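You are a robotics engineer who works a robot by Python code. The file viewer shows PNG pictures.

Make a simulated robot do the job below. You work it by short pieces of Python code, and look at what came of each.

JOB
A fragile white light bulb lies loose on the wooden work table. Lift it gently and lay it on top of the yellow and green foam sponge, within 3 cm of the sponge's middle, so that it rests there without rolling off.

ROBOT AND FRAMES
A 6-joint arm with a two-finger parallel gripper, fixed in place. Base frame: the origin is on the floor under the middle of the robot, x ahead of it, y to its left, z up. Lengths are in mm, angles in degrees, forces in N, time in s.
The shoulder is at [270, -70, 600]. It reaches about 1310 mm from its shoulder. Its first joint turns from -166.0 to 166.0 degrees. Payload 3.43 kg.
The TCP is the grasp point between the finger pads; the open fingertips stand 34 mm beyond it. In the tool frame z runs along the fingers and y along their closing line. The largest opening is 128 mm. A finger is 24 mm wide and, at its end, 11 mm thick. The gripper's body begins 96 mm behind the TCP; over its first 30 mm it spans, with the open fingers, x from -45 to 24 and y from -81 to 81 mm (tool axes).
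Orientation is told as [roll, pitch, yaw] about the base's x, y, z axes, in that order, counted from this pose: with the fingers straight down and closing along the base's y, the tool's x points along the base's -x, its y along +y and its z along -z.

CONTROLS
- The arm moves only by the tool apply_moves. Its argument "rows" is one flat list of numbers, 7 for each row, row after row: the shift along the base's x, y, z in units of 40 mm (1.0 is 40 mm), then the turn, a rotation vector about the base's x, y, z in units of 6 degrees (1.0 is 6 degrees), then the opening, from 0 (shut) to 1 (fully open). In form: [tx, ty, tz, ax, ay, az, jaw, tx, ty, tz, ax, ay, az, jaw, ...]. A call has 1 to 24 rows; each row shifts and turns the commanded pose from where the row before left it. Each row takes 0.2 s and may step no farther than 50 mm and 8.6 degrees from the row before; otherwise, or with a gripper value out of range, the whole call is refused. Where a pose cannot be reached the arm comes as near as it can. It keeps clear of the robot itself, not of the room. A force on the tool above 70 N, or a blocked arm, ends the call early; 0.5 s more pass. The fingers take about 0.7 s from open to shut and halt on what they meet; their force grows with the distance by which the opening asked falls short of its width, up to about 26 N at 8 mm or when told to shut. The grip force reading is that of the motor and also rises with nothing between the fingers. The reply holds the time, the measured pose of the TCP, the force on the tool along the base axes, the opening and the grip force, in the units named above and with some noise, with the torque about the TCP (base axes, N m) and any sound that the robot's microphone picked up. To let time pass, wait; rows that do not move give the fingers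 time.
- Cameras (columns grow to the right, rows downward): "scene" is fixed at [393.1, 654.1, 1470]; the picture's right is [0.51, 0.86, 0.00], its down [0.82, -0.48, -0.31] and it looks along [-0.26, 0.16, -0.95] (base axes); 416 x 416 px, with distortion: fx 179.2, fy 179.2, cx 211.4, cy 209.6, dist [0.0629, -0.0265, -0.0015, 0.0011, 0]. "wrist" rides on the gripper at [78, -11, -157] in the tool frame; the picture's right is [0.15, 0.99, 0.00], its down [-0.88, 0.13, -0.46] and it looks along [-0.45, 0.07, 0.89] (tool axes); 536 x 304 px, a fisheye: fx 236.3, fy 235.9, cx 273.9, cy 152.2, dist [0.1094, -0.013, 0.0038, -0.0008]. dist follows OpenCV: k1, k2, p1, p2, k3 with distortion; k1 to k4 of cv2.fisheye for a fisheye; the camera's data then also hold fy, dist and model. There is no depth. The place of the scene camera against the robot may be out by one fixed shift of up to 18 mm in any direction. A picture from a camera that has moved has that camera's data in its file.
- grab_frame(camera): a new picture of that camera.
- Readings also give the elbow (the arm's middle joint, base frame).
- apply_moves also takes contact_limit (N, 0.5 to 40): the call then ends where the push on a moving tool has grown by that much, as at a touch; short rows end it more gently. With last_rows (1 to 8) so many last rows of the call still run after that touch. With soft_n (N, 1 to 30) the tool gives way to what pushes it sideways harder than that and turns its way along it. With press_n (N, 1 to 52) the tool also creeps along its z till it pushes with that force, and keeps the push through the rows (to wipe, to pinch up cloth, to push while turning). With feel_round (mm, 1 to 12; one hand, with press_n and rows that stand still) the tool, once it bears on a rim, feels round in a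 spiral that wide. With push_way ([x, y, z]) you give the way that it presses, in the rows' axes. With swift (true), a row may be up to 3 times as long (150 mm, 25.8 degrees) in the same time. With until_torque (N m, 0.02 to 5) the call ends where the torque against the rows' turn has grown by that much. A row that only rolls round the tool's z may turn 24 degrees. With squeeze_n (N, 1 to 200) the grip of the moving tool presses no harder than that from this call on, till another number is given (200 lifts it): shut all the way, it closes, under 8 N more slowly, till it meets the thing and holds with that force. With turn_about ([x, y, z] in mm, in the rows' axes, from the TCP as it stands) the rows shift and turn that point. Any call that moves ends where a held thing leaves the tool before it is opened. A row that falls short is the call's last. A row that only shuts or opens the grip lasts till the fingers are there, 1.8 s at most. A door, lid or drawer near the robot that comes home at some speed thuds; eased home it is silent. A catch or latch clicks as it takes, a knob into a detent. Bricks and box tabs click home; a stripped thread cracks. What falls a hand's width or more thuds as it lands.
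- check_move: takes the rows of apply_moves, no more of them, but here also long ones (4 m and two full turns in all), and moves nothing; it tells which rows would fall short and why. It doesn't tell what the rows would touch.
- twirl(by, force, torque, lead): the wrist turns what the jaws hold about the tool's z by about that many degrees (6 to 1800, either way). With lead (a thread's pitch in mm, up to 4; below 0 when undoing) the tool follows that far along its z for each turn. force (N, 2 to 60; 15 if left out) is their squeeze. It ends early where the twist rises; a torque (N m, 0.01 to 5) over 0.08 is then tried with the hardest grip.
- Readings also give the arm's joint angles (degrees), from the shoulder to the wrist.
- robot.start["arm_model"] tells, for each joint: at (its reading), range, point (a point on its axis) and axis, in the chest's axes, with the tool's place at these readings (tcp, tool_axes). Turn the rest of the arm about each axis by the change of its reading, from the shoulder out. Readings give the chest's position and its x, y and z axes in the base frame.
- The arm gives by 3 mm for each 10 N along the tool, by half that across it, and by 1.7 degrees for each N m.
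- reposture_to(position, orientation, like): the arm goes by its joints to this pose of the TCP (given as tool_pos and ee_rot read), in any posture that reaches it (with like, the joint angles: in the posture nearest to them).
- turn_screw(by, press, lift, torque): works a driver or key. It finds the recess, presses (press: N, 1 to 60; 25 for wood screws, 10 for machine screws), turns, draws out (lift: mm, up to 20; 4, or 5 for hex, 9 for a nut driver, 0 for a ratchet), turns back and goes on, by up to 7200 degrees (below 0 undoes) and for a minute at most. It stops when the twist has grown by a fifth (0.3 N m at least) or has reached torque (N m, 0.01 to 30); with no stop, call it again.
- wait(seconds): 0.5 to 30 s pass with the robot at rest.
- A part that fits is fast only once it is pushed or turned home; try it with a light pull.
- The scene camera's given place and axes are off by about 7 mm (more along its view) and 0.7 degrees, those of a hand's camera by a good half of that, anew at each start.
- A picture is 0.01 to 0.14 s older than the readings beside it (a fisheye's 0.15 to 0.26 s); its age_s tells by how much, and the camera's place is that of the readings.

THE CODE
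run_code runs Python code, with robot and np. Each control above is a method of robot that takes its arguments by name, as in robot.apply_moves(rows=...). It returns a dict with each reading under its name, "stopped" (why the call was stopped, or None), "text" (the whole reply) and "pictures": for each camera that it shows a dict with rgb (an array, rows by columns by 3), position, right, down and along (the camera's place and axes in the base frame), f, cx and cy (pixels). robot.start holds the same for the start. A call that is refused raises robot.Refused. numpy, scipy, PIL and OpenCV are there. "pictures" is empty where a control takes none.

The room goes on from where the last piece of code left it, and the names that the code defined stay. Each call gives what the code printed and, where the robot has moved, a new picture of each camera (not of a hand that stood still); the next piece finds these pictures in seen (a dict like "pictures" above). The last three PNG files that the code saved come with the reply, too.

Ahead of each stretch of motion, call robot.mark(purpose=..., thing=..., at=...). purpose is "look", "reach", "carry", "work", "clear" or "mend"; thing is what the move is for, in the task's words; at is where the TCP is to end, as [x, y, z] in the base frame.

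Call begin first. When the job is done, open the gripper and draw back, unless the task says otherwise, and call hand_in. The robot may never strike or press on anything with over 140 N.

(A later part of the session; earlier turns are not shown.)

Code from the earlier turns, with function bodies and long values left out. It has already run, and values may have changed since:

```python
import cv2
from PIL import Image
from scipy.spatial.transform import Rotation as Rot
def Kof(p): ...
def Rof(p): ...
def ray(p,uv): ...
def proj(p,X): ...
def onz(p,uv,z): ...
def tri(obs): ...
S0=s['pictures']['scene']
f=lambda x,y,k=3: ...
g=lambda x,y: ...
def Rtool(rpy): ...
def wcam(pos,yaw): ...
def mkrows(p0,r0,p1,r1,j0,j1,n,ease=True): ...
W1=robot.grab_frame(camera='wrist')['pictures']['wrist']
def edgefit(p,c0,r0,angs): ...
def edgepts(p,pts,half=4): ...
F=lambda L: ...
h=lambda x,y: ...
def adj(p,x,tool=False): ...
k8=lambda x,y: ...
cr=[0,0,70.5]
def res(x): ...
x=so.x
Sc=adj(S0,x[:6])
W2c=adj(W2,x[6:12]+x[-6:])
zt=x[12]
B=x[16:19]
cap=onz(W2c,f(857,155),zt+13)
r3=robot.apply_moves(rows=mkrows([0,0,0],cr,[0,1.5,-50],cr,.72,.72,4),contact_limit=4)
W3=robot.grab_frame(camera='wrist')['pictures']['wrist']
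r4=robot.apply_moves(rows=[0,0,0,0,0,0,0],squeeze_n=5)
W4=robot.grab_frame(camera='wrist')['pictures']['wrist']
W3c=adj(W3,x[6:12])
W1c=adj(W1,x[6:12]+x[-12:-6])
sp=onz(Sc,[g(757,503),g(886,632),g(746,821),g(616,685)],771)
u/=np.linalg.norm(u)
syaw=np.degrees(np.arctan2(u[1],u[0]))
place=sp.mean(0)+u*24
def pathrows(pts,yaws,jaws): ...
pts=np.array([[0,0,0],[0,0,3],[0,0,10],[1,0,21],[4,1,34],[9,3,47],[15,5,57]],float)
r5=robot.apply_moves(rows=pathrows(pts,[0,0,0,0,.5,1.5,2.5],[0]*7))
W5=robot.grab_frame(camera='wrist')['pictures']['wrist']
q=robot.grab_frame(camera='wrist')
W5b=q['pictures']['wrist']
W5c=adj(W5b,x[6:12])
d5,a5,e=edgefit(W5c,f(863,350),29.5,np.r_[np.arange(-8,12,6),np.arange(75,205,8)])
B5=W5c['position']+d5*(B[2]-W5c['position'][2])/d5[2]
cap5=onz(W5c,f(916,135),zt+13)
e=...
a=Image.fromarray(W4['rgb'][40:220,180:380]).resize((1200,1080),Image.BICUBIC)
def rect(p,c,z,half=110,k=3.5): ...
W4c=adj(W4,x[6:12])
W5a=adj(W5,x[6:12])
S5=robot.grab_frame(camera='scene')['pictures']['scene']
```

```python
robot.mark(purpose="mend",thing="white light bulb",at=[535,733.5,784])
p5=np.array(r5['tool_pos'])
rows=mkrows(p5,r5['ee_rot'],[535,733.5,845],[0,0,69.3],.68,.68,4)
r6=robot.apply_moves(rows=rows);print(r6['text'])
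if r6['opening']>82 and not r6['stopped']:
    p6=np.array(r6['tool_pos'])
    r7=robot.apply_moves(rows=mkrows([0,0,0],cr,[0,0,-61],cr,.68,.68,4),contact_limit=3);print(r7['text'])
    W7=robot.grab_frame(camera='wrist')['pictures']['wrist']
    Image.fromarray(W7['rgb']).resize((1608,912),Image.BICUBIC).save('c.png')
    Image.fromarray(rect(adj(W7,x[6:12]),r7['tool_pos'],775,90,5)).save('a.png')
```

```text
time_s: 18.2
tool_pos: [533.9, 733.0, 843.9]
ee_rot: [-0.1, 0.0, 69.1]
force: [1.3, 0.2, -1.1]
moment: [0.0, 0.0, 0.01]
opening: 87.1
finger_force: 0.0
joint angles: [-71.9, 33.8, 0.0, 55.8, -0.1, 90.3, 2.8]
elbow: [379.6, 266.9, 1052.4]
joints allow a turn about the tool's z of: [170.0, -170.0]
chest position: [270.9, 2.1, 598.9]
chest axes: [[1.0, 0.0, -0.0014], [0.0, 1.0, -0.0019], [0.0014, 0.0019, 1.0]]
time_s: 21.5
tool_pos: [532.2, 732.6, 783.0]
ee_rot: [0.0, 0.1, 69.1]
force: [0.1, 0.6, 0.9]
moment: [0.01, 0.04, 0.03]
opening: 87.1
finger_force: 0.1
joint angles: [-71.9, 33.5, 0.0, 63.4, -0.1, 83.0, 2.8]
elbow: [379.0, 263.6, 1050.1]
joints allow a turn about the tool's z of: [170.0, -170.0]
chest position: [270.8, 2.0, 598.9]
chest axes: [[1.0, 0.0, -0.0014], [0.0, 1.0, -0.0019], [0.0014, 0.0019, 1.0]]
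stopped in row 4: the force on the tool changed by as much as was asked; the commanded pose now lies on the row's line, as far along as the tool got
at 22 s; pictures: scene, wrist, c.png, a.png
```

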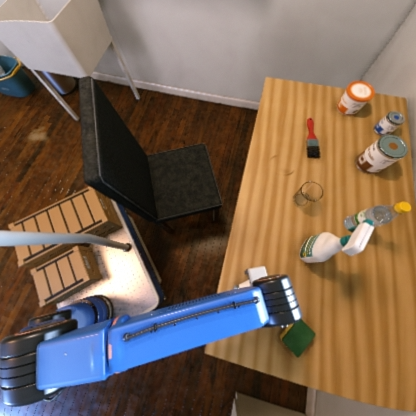

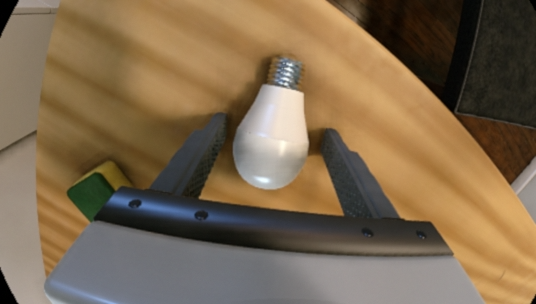

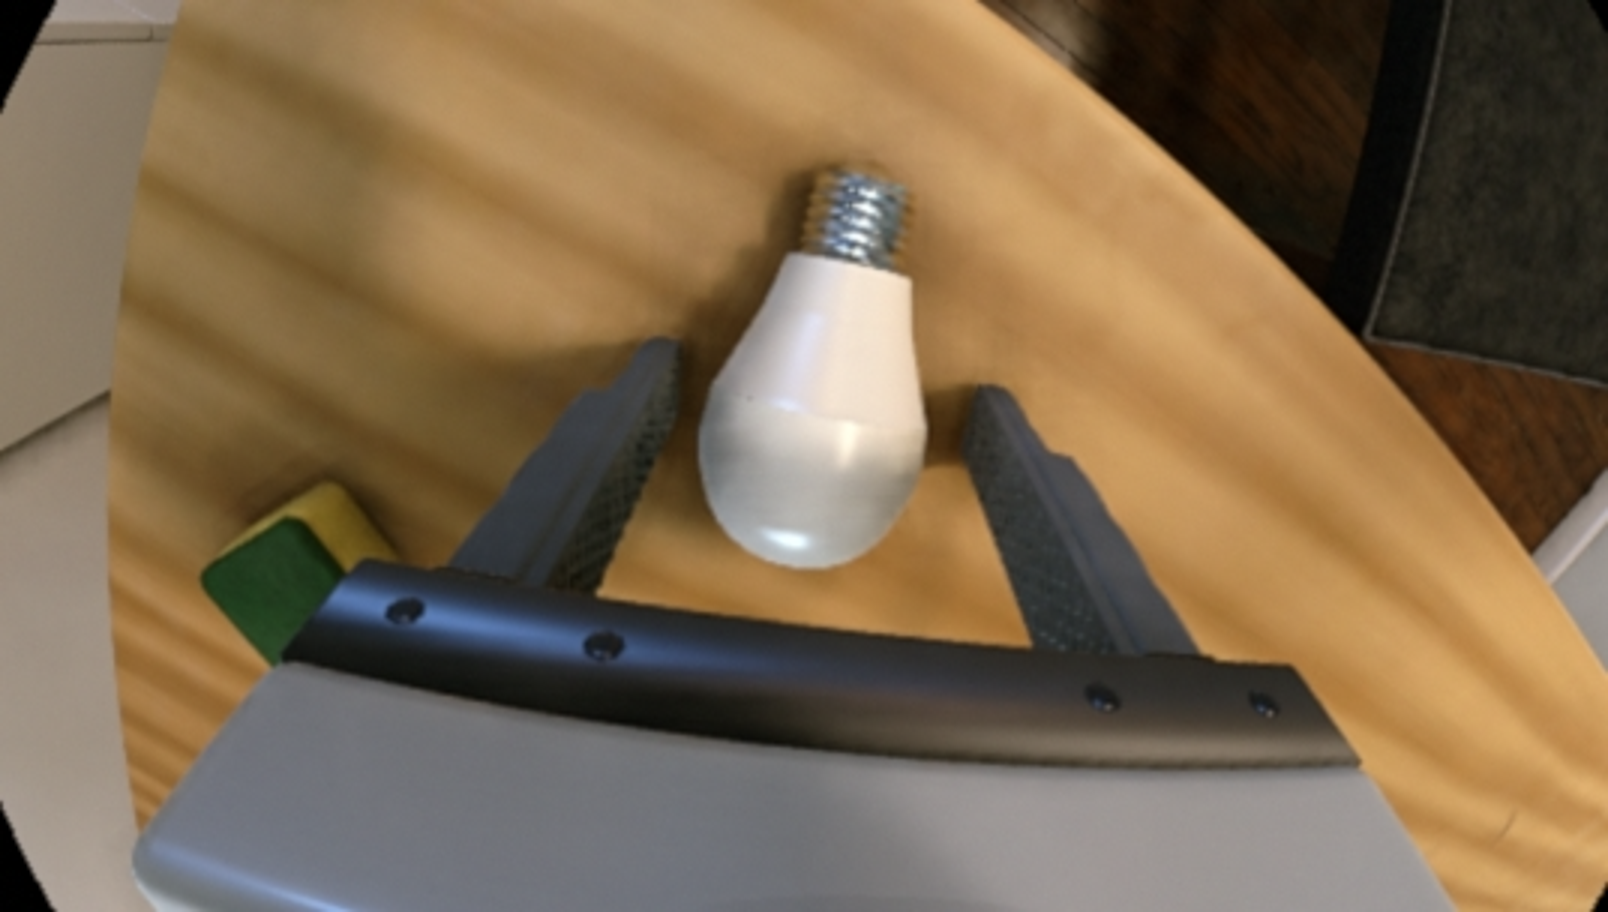

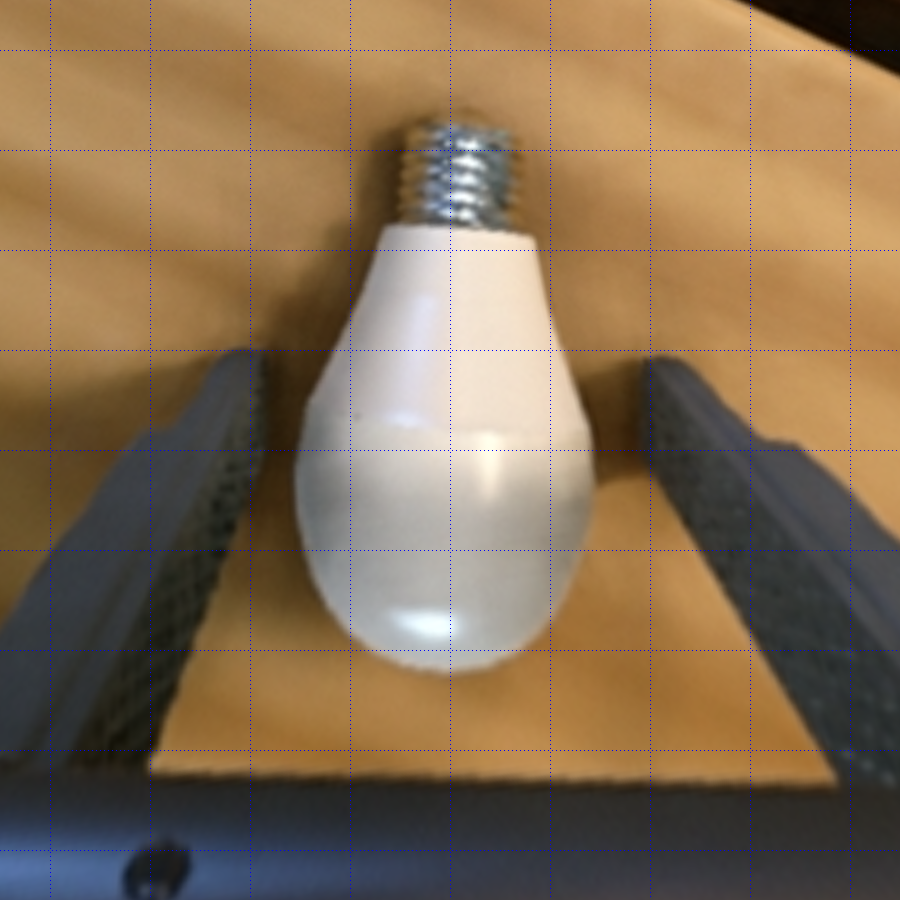

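```python
r8=robot.apply_moves(rows=[2.2/40,2.4/40,2.5/40,0,0,0,.56, 0,0,0,0,0,0,0],squeeze_n=9);print(r8['text'])
if r8['finger_force']<5:
    r8=robot.wait(seconds=1);print(r8['text'])
W8=robot.grab_frame(camera='wrist')['pictures']['wrist']
if 54<r8['opening']<61 and r8['finger_force']>6:
    robot.mark(purpose="carry",thing="white light bulb",at=[724.5,803,813])
    r9=robot.apply_moves(rows=[0,0,1/40,0,0,0,0, 0,0,2/40,0,0,0,0, 0,0,3/40,0,0,0,0]+[0]*21);print(r9['text'])
    W9=robot.grab_frame(camera='wrist')['pictures']['wrist']
    Image.fromarray(np.hstack([W8['rgb'][40:220,200:350],W9['rgb'][40:220,200:350]])).resize((1500,900),Image.BICUBIC).save('a.png')
```

```text
time_s: 24.2
tool_pos: [536.1, 735.7, 785.6]
ee_rot: [0.0, -0.5, 69.1]
force: [0.5, 0.5, 1.0]
moment: [-0.03, 0.05, -0.01]
opening: 57.1
finger_force: 7.9
joint angles: [-71.8, 33.7, 0.0, 62.7, 0.0, 83.1, 2.7]
elbow: [378.5, 267.5, 1048.8]
joints allow a turn about the tool's z of: [170.0, -170.0]
chest position: [270.8, 2.0, 598.9]
chest axes: [[1.0, 0.0, -0.0014], [0.0, 1.0, -0.0018], [0.0014, 0.0018, 1.0]]
time_s: 25.5
tool_pos: [536.4, 736.0, 793.0]
ee_rot: [0.0, -0.5, 69.1]
force: [-0.1, 0.2, 0.0]
mean force: [-0.05, -0.21, -0.51]
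moment: [-0.01, 0.0, 0.0]
opening: 57.1
finger_force: 7.6
joint angles: [-71.7, 33.7, 0.0, 62.1, 0.0, 83.7, 2.6]
elbow: [378.5, 267.5, 1048.8]
joints allow a turn about the tool's z of: [170.0, -170.0]
chest position: [270.9, 2.1, 598.9]
chest axes: [[1.0, 0.0, -0.0015], [0.0, 1.0, -0.0019], [0.0015, 0.0019, 1.0]]
at 26 s; pictures: scene, wrist, a.png
```

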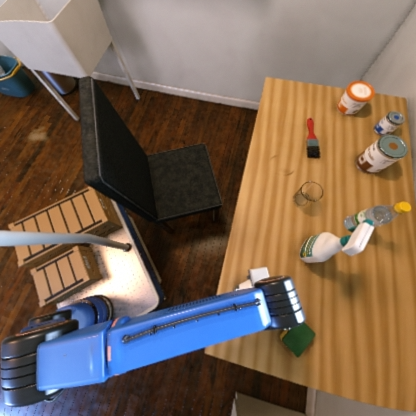

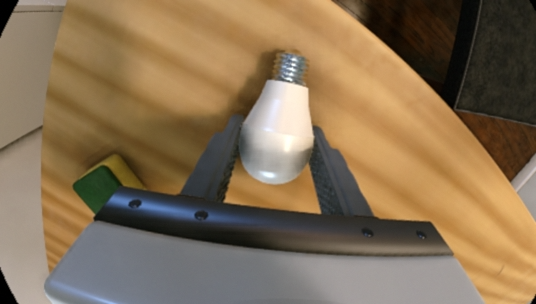

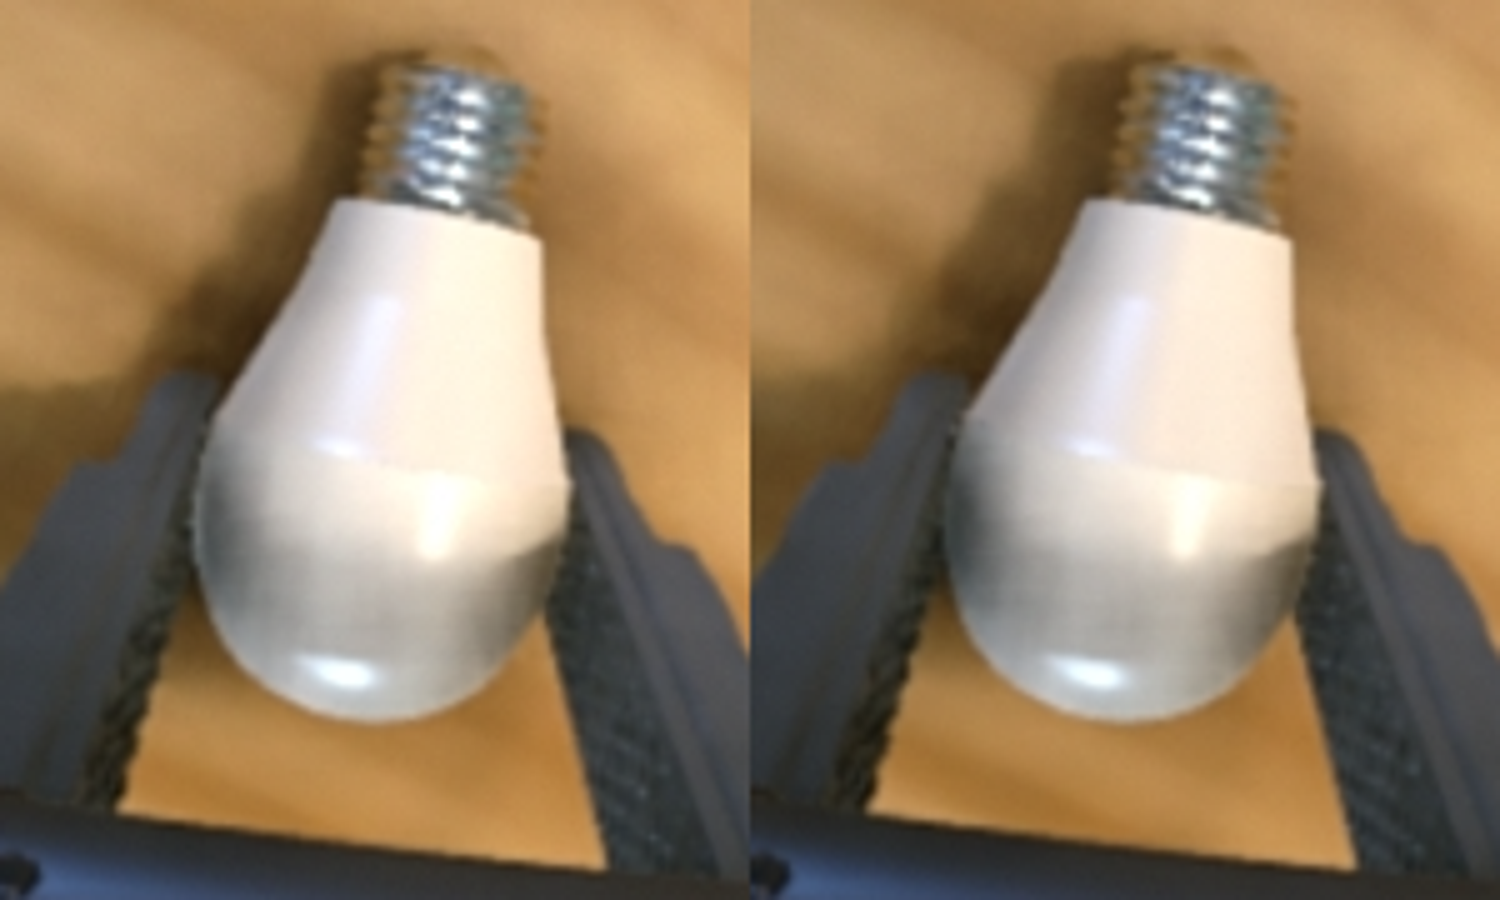

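```python
p9=np.array(r9['tool_pos'])
hov=np.array([724.5,803,832])
n=14;t=np.linspace(0,1,n+1);sm=3*t**2-2*t**3
zprof=np.interp(t,[0,.08,.16,.25,.35,.45,.6,.8,1],[0,5,14,25,36,43,46,44,hov[2]-p9[2]])
pts=np.c_[np.outer(sm,(hov-p9)[:2]),zprof]
yaws=sm*(106-69.1)
rows=pathrows(pts,yaws,[0]*(n+1))+[0]*14
print(robot.check_move(rows=rows)['text'])
r10=robot.apply_moves(rows=rows);print(r10['text'])
W10=robot.grab_frame(camera='wrist')['pictures']['wrist']
Image.fromarray(W10['rgb']).resize((1608,912),Image.BICUBIC).save('c.png')
```

```text
would fall short: row 10, 11, 12, 13 (row 10: joint 3, 5 at its end (1 is at the shoulder); short by 10.0 mm and 2.0 degrees; no clear posture reaches the last pose from here; it does with the tool turned by [26.0, -14.0, 0.0] degrees about the base axes)
time_s: 28.6
tool_pos: [679.5, 785.6, 836.5]
ee_rot: [-0.5, -0.9, 97.4]
force: [-1.0, -0.2, -1.4]
moment: [0.01, -0.02, 0.01]
opening: 57.1
finger_force: 7.4
joint angles: [-64.5, 54.4, 0.0, 17.3, 0.1, 107.1, -32.9]
elbow: [481.3, 372.9, 897.7]
out of reach, approached as far as the arm can: row 10 (row 10: joint 3, 5 at its end (1 is at the shoulder); short by 10.0 mm and 2.0 degrees)
joints allow a turn about the tool's z of: [200.0, -140.0]
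chest position: [271.0, 2.3, 598.8]
chest axes: [[1.0, 0.0, -0.0017], [0.0, 1.0, -0.0024], [0.0017, 0.0024, 1.0]]
at 29 s; pictures: scene, wrist, c.png
```

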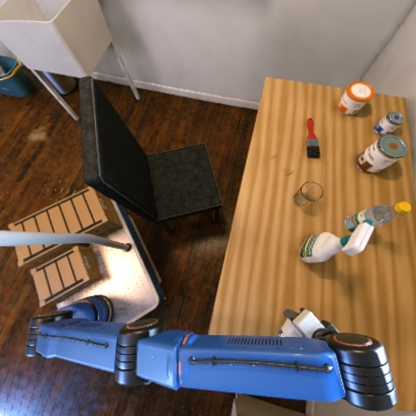

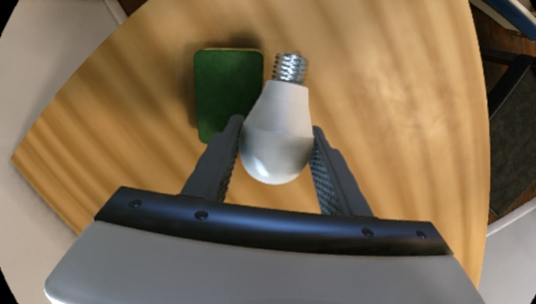

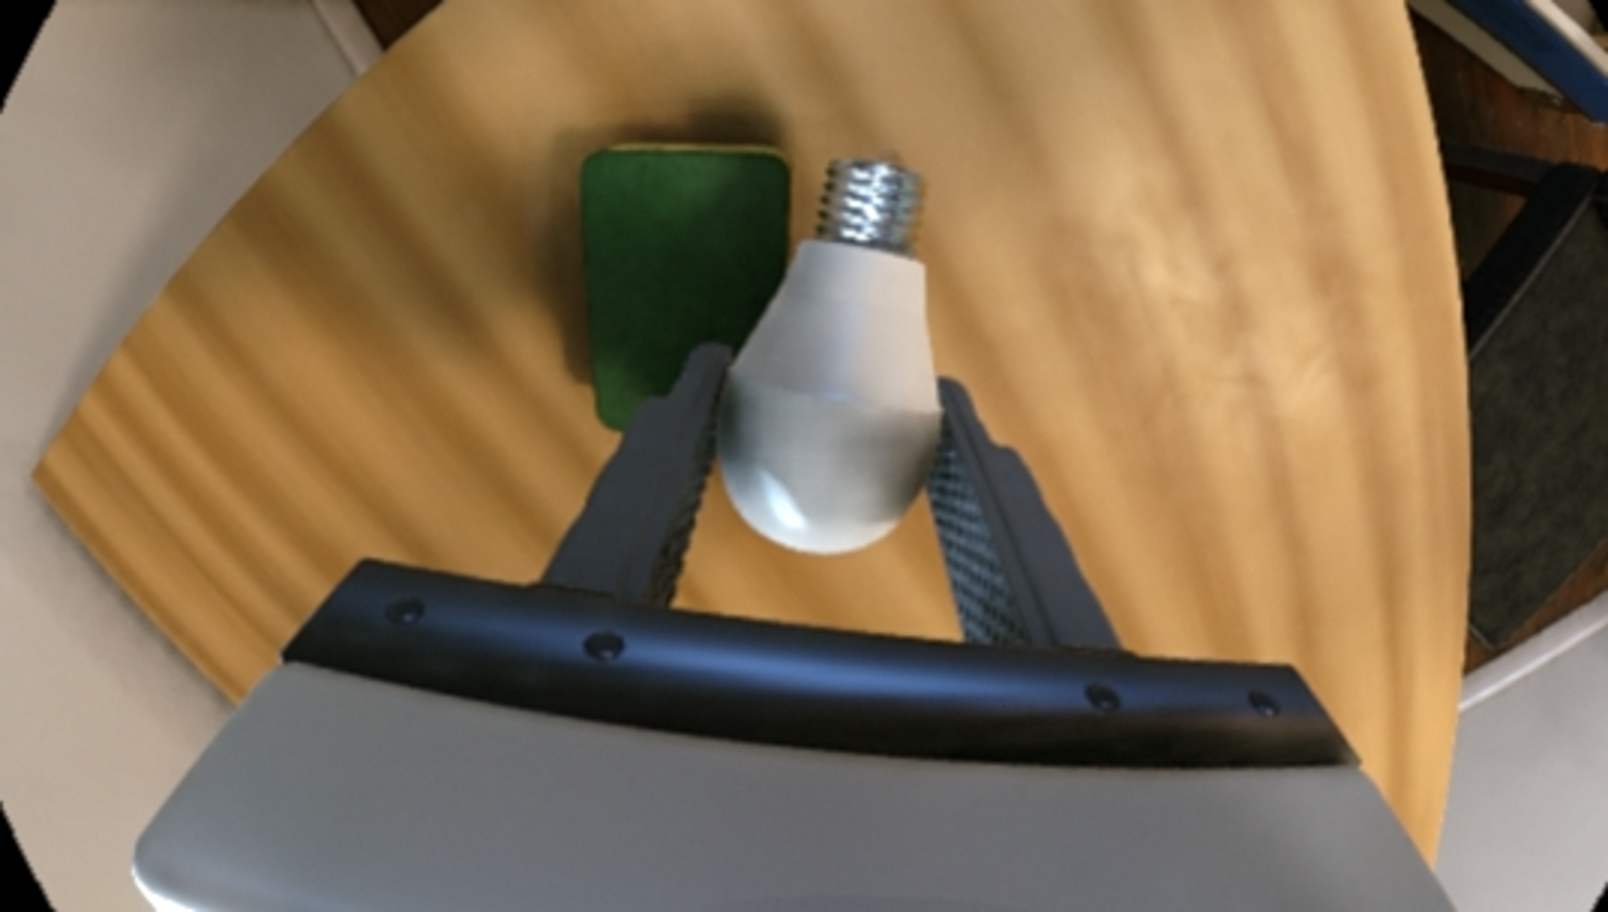

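```python
W10=robot.grab_frame(camera='wrist')['pictures']['wrist'];W10c=adj(W10,x[6:12])
Image.fromarray(rect(W10c,[730,779.6],772,80,6)).save('a.png')
Image.fromarray(np.hstack([rect(p,[730,779.6],772,80,3.3) for p in (Sc,W2c,W5a)])).save('b.png')
print(robot.check_move(rows=[0]*7)['text'])
for dz in (2,5,10,20): print(dz,robot.check_move(rows=[0,0,dz/40,0,0,0,0])['text'])
p10=np.array(r10['tool_pos'])
print('row10 cmd',p9+pts[10],69.1+yaws[10],'row9',p9+pts[9],69.1+yaws[9])
print(np.abs(W10['rgb'][60:180,250:305].astype(int)-W9['rgb'][60:180,250:305]).mean())
Image.fromarray(np.hstack([W9['rgb'][40:220,200:350],W10['rgb'][40:220,200:350]])).resize((1500,900),Image.BICUBIC).save('c.png')
```

```text
every row is in reach
2 every row is in reach
5 every row is in reach
10 every row is in reach
20 would fall short: row 1 (row 1: joint 3, 5 at its end (1 is at the shoulder); short by 12.0 mm and 0.0 degrees; no clear posture reaches the last pose from here; it does with the tool turned by [30.0, 4.0, 0.0] degrees about the base axes)
row10 cmd [687.2 789.7 837.9] 98.68454810495626 row9 [669.7 783.5 838.6] 95.24198250728863
45.975404040404044
at 29 s; pictures: scene, wrist, a.png, b.png, c.png
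```

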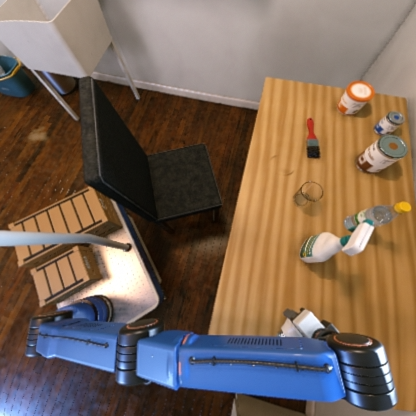

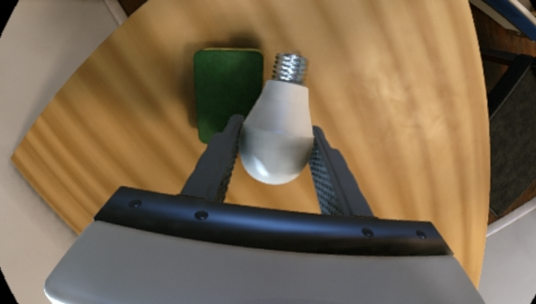

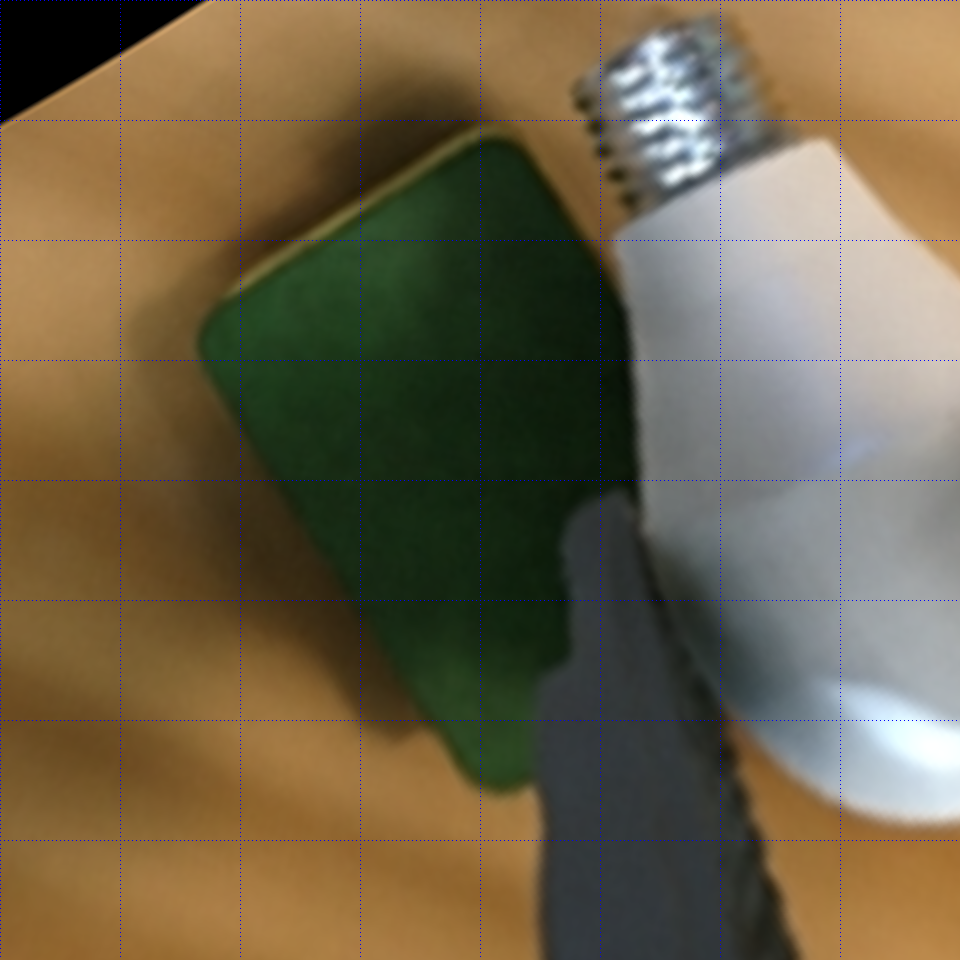

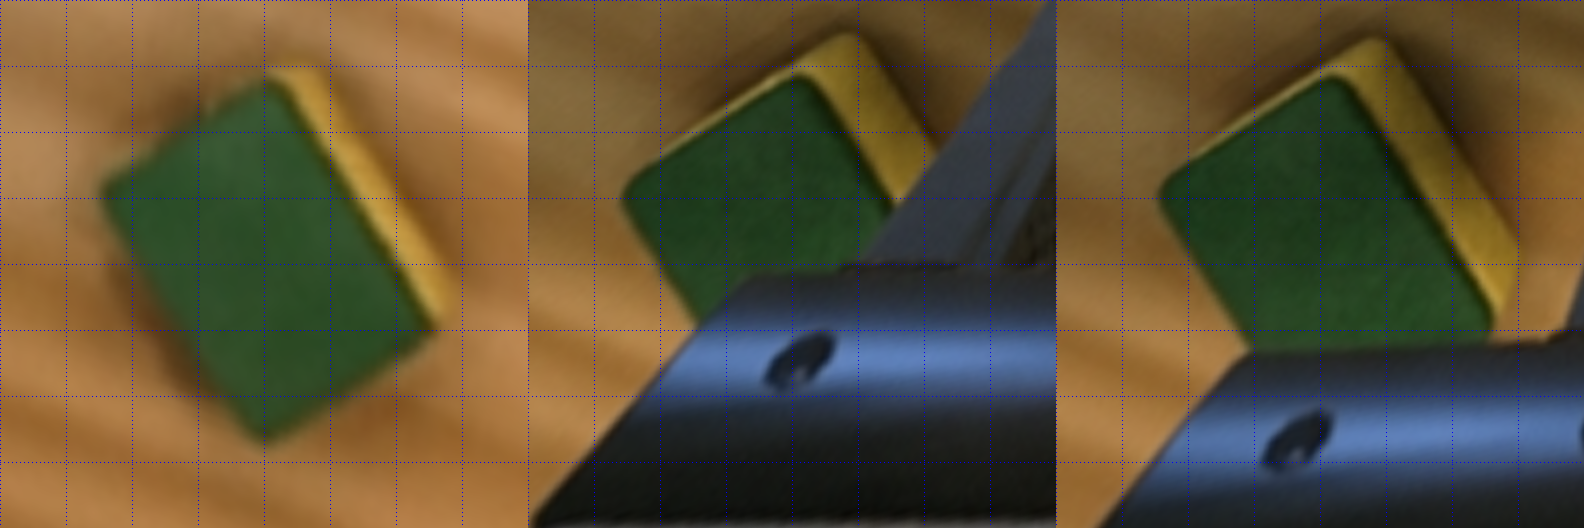

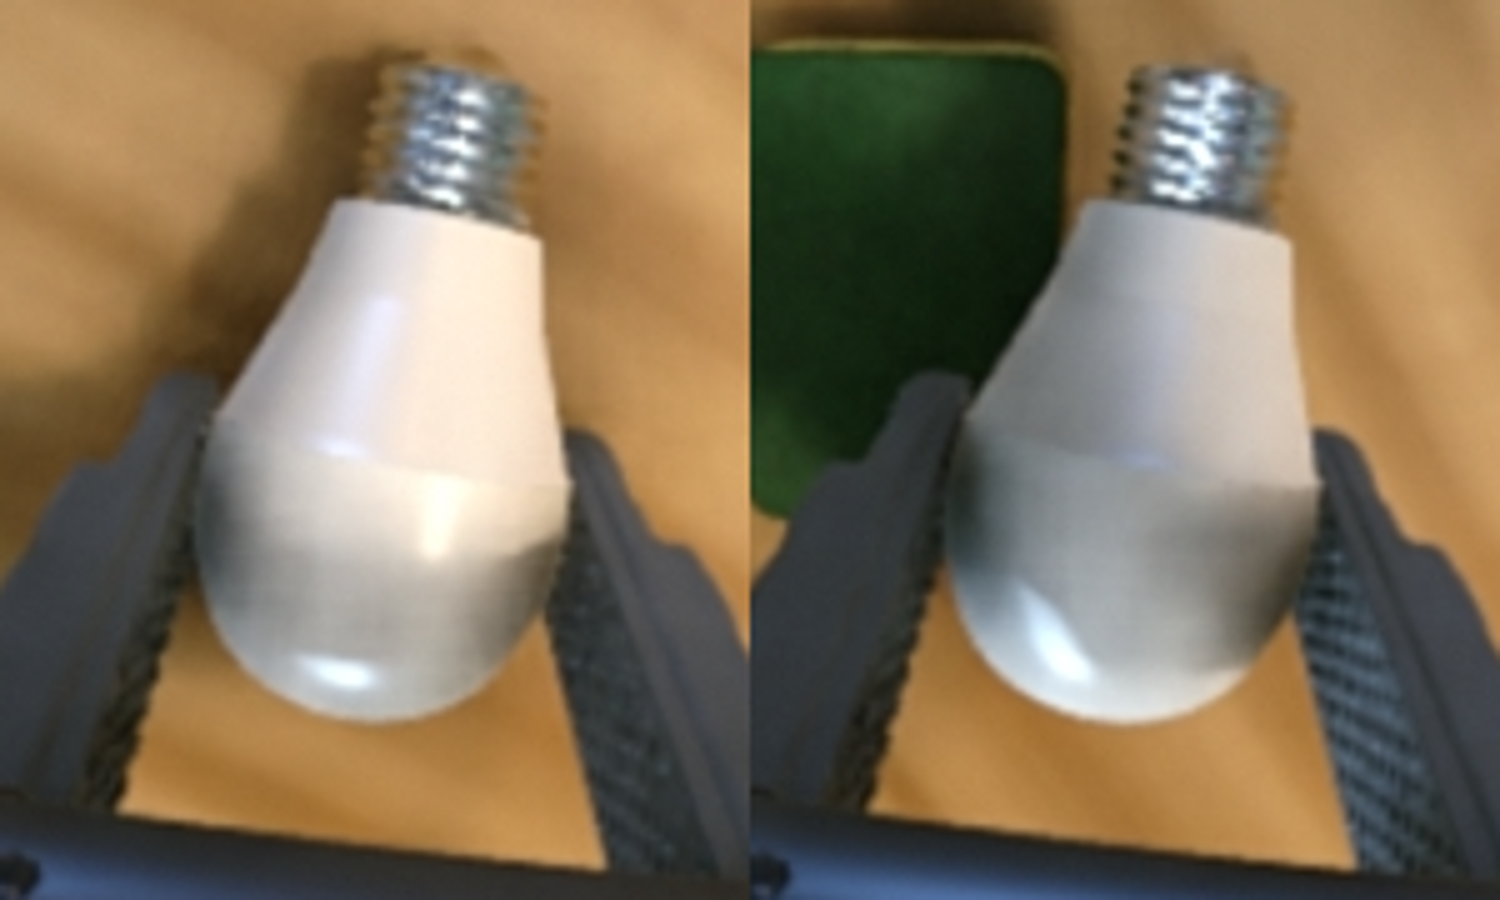

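```python
SC=np.array([726,778.]);u=np.array([np.cos(np.radians(103)),np.sin(np.radians(103))])
T=SC-24*u;print(T)
n=24;w=np.minimum(1,np.minimum(np.arange(n)+.8,n-np.arange(n)-.2)/3.5);w/=w.sum()
dv=(Rot.from_euler('xyz',[0,0,-74.5],degrees=True)*Rot.from_euler('xyz',r10['ee_rot'],degrees=True).inv()).as_rotvec(degrees=True);print(dv,(w*np.linalg.norm(dv)).max())
dp=np.r_[T,832]-p10
rows=[float(v) for k in w for v in list(dp*k/40)+list(dv*k/6)+[0]]
c=robot.check_move(rows=rows)['text'];print(c)
if c.startswith('every row is in reach'):
    robot.mark(purpose="carry",thing="white light bulb",at=[float(T[0]),float(T[1]),813])
    r11=robot.apply_moves(rows=rows);print(r11['text'])
    W11=robot.grab_frame(camera='wrist')['pictures']['wrist']
    Image.fromarray(W11['rgb']).resize((1608,912),Image.BICUBIC).save('c.png')
    Image.fromarray(rect(adj(W11,x[6:12]),SC,776,80,6)).save('a.png')
```

```text
[731.4 754.6]
[   0.5    1.5 -171.9] 8.152268317840235
every row is in reach
time_s: 33.9
tool_pos: [729.1, 754.0, 831.8]
ee_rot: [-0.3, -0.1, -74.5]
force: [0.3, -0.2, -0.4]
moment: [-0.02, -0.01, 0.0]
opening: 57.1
finger_force: 7.2
joint angles: [-60.9, 53.5, 0.0, 19.8, 0.0, 106.7, 135.5]
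elbow: [506.6, 356.1, 901.5]
joints allow a turn about the tool's z of: [30.0, -300.0]
chest position: [271.1, 2.3, 598.8]
chest axes: [[1.0, 0.0, -0.0018], [0.0, 1.0, -0.0023], [0.0018, 0.0023, 1.0]]
at 34 s; pictures: scene, wrist, c.png, a.png
```

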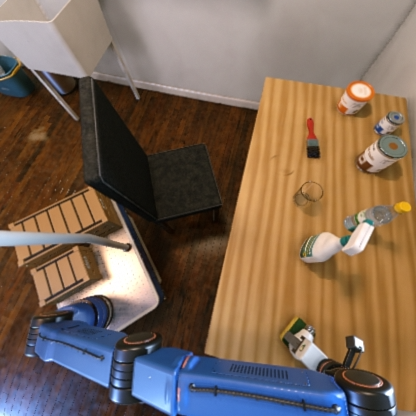

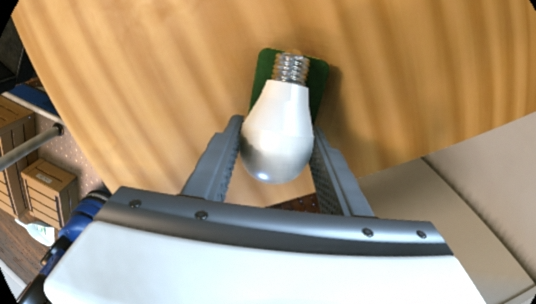

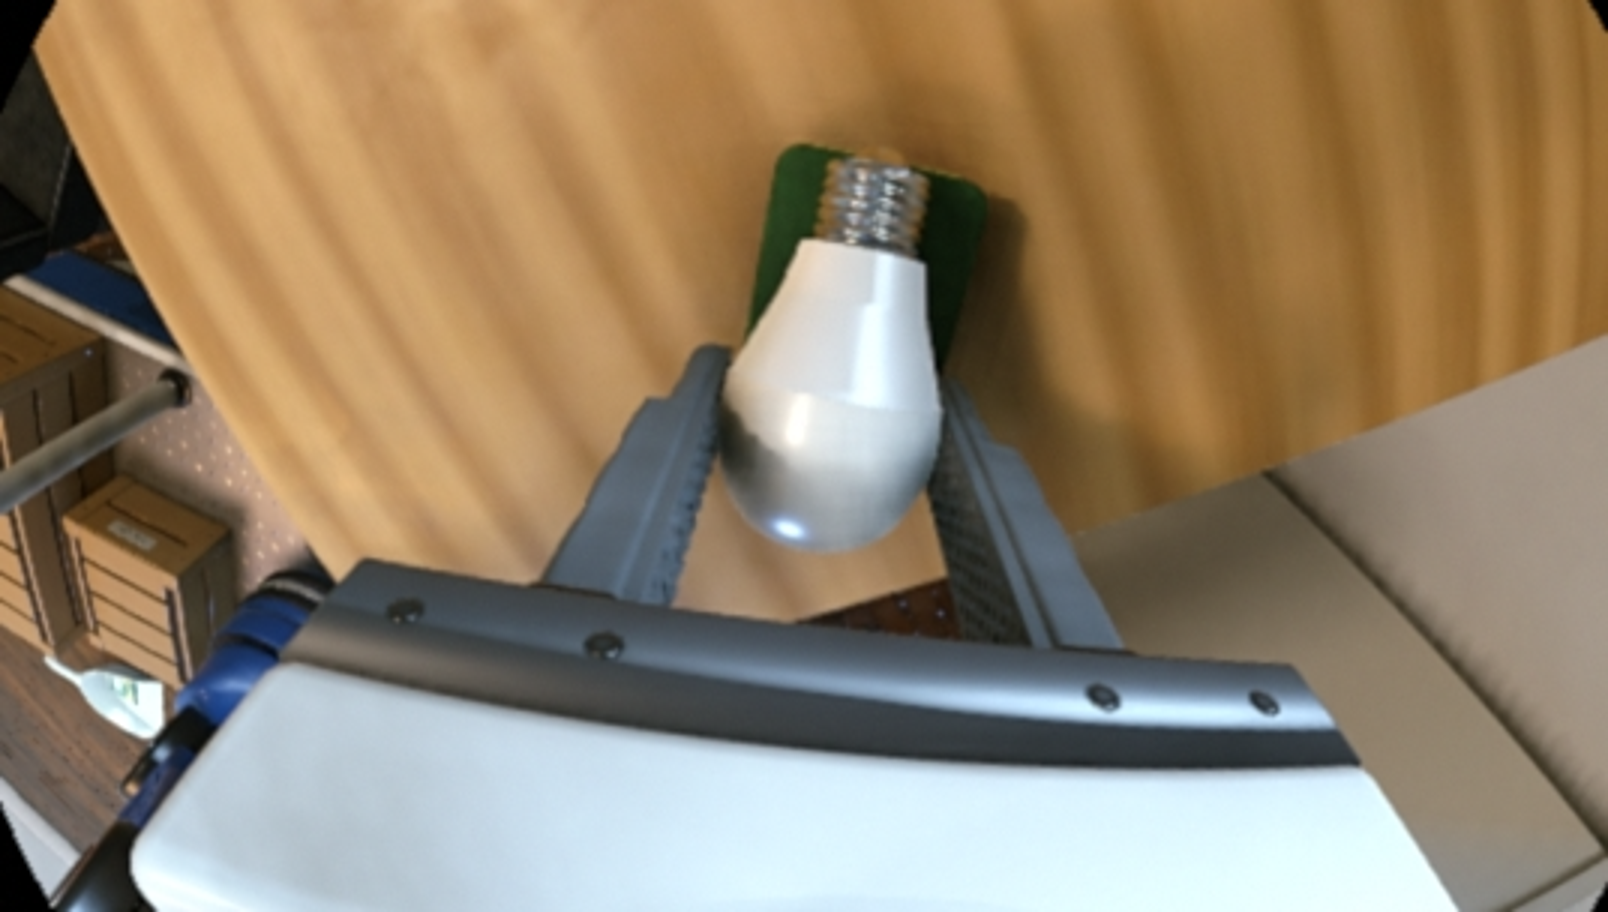

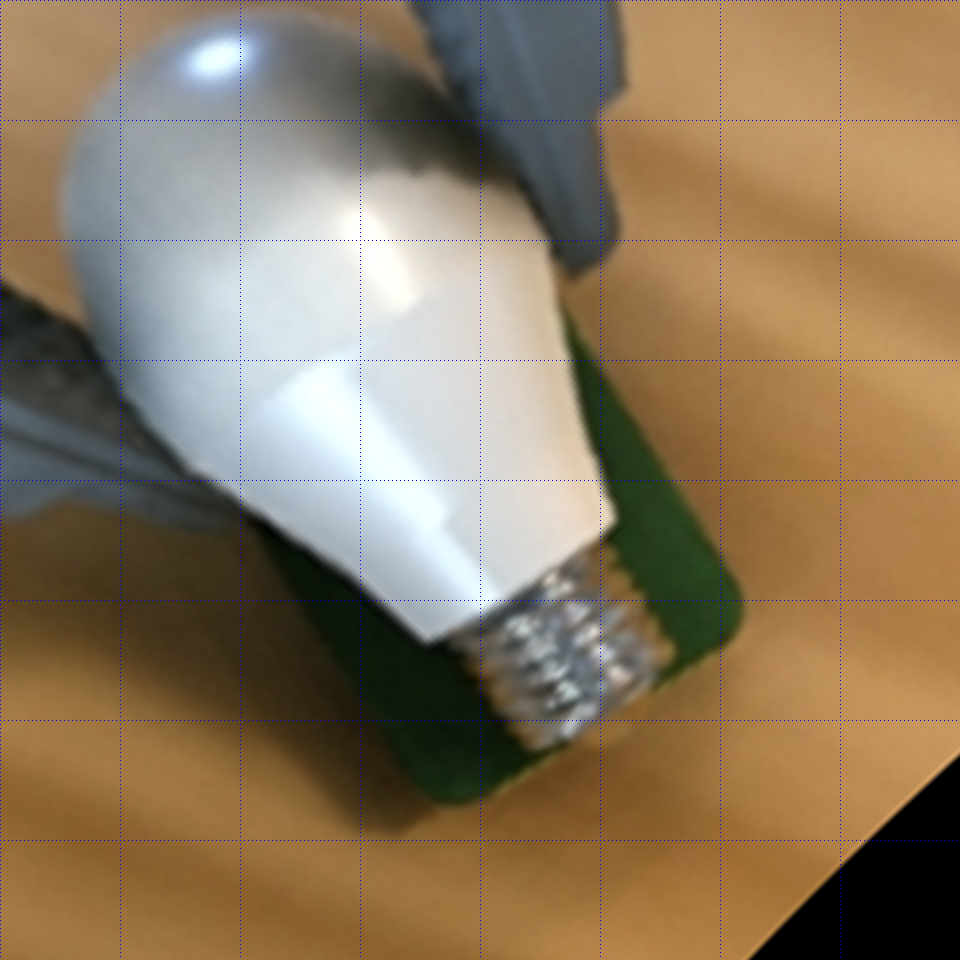

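```python
rows=[]
for d in ([2,-.3,-2.5],[2.3,-.3,-3.5],[1.0,-.2,-3]): rows+=[v/40 for v in d]+[0,0,0,0]
for i in range(17): rows+=[0,0,-1.1/40,0,0,0,0]
c=robot.check_move(rows=rows)['text'];print(c)
if c.startswith('every row is in reach'):
    r12=robot.apply_moves(rows=rows,contact_limit=1.5);print(r12['text'])
    r12b=robot.wait(seconds=0.6);print(r12b['text'])
    W12=robot.grab_frame(camera='wrist')['pictures']['wrist']
    Image.fromarray(np.hstack([W11['rgb'][30:210,200:350],W12['rgb'][30:210,200:350]])).resize((1500,900),Image.BICUBIC).save('c.png')
    S12=robot.grab_frame(camera='scene')['pictures']['scene']
    Image.fromarray(S12['rgb'][300:390,260:350]).resize((900,900),Image.BICUBIC).save('b.png')
```

```text
every row is in reach
time_s: 36.4
tool_pos: [735.5, 753.1, 817.0]
ee_rot: [-0.2, -0.1, -74.4]
force: [-0.1, -0.3, 0.2]
moment: [-0.03, 0.03, -0.04]
opening: 57.1
finger_force: 7.3
joint angles: [-60.5, 52.1, 0.0, 24.6, 0.0, 103.4, 135.0]
elbow: [505.2, 348.0, 915.3]
joints allow a turn about the tool's z of: [30.0, -300.0]
chest position: [271.0, 2.2, 598.8]
chest axes: [[1.0, 0.0, -0.0017], [0.0, 1.0, -0.0022], [0.0017, 0.0022, 1.0]]
stopped in row 10: the force on the tool changed by as much as was asked; the commanded pose now lies on the row's line, as far along as the tool got
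time_s: 37.0
tool_pos: [735.4, 753.1, 817.2]
ee_rot: [-0.2, -0.1, -74.4]
force: [0.4, -0.1, 0.3]
mean force: [0.23, -0.74, 0.18]
moment: [0.0, 0.0, 0.02]
opening: 57.1
finger_force: 7.5
joint angles: [-60.5, 52.1, 0.0, 24.5, 0.0, 103.4, 135.0]
elbow: [505.2, 348.0, 915.3]
chest position: [271.0, 2.2, 598.8]
chest axes: [[1.0, 0.0, -0.0017], [0.0, 1.0, -0.0022], [0.0017, 0.0022, 1.0]]
at 37 s; pictures: scene, wrist, c.png, b.png
```

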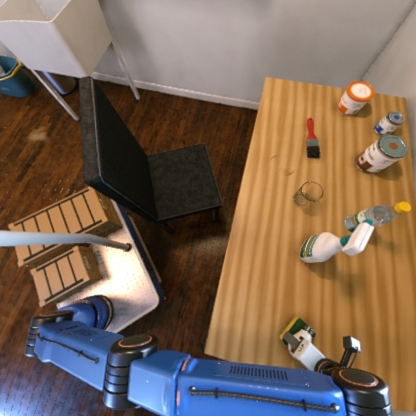

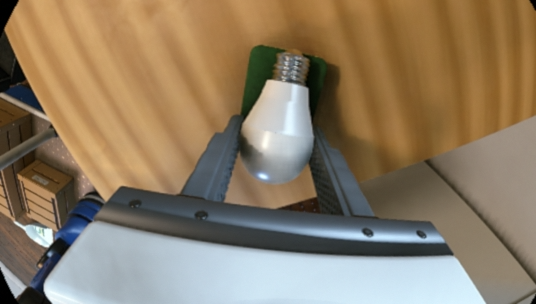

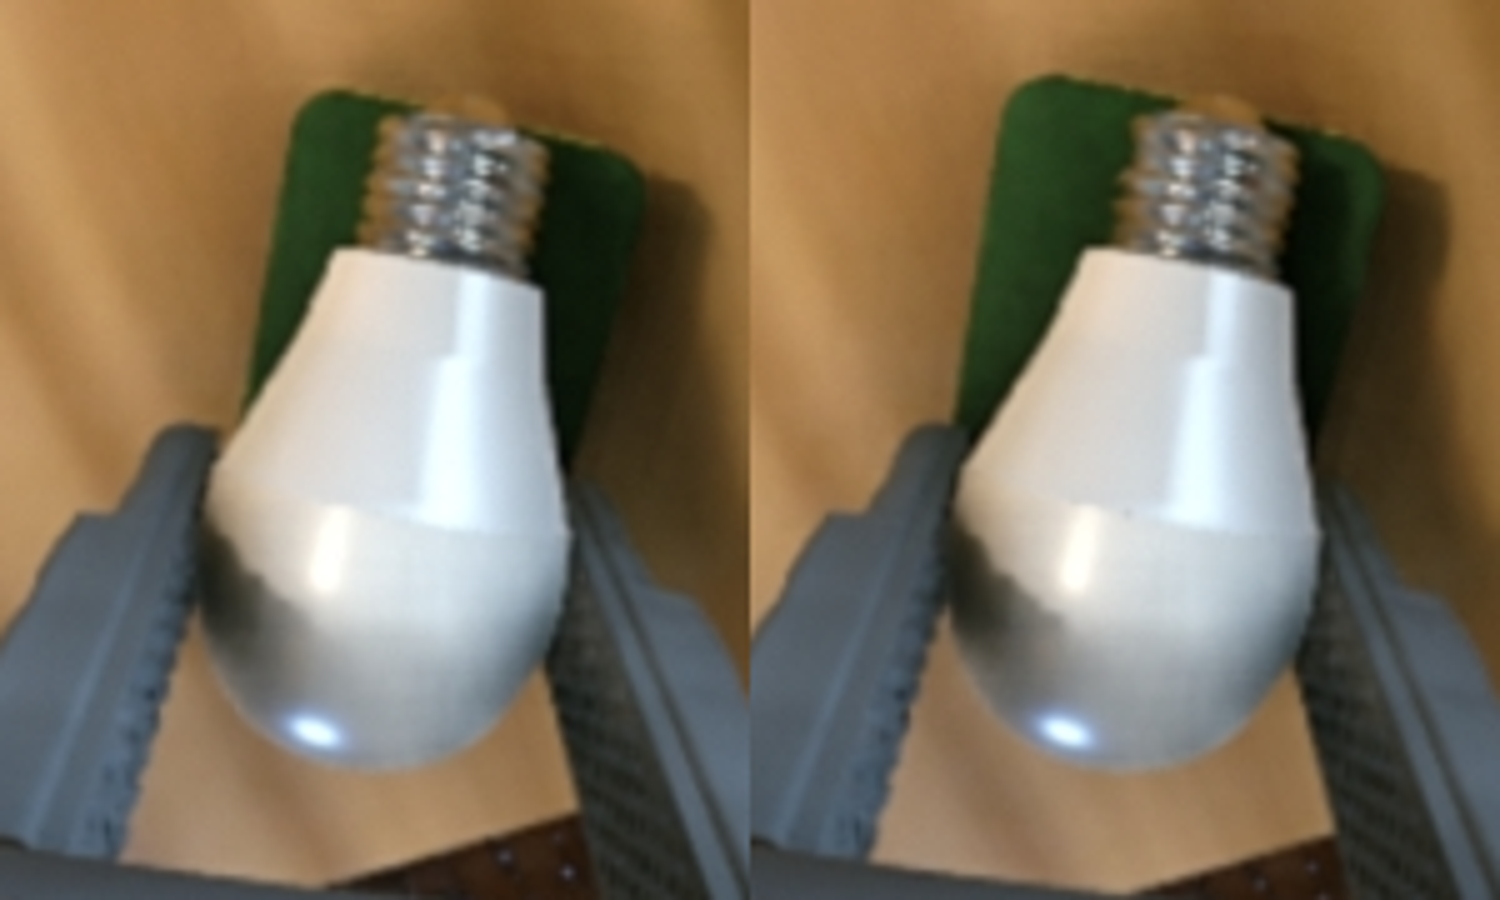

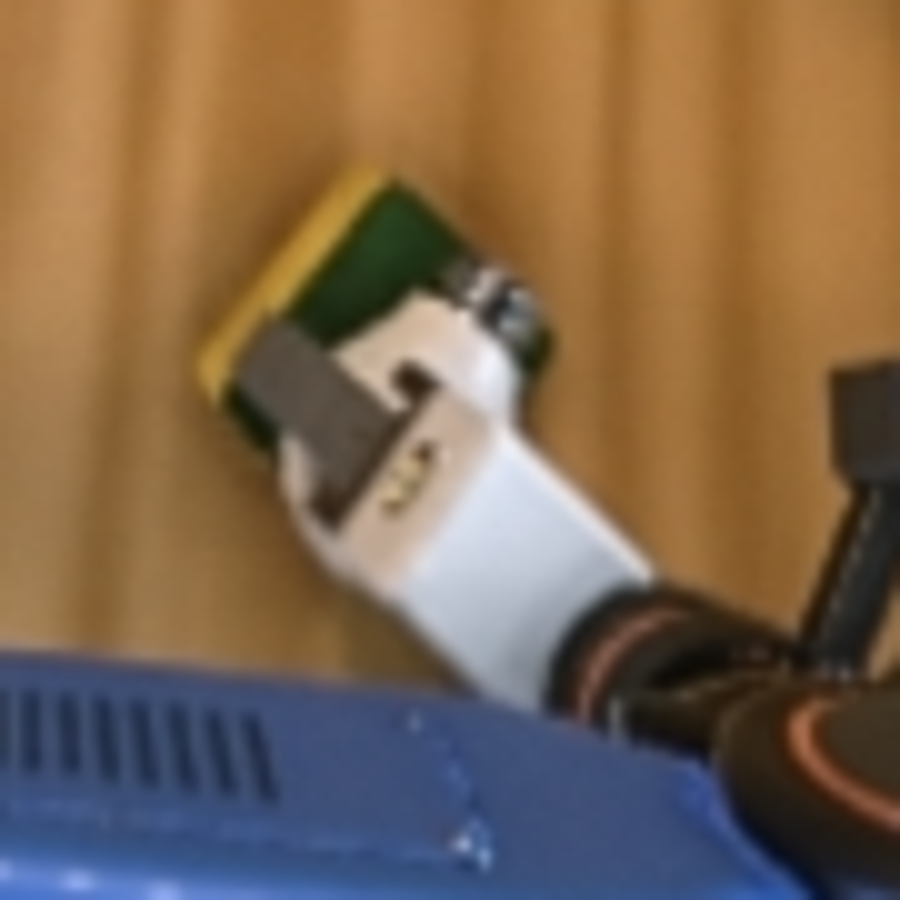

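```python
rw=robot.wait(seconds=1.5);print(rw['mean force'])
if rw['mean force'][2]>-0.25:
    robot.mark(purpose="clear",thing="white light bulb",at=[705,725,900])
    rows=[]
    for o in (62,67,74,82,92,100): rows+=[0,0,0,0,0,0,o/128]
    r13=robot.apply_moves(rows=rows);print(r13['text'])
    W13=robot.grab_frame(camera='wrist')['pictures']['wrist']
    robot.wait(seconds=1.0)
    W14=robot.grab_frame(camera='wrist')['pictures']['wrist']
    Image.fromarray(np.hstack([w['rgb'][30:210,205:345] for w in (W12,W13,W14)])).resize((1680,720),Image.BICUBIC).save('c.png')
```

```text
[0.39, -0.2, 0.2]
time_s: 40.4
tool_pos: [735.8, 752.7, 816.7]
ee_rot: [-0.4, -0.2, -74.4]
force: [-0.5, 0.2, 0.7]
mean force: [-0.01, -0.06, 0.11]
moment: [0.0, -0.01, -0.01]
opening: 100.5
finger_force: 0.2
joint angles: [-60.5, 52.3, 0.0, 24.2, 0.1, 103.7, 135.0]
elbow: [507.9, 349.4, 916.6]
joints allow a turn about the tool's z of: [30.0, -300.0]
chest position: [271.0, 2.2, 598.8]
chest axes: [[1.0, 0.0, -0.0017], [0.0, 1.0, -0.0022], [0.0017, 0.0022, 1.0]]
at 41 s; pictures: scene, wrist, c.png
```

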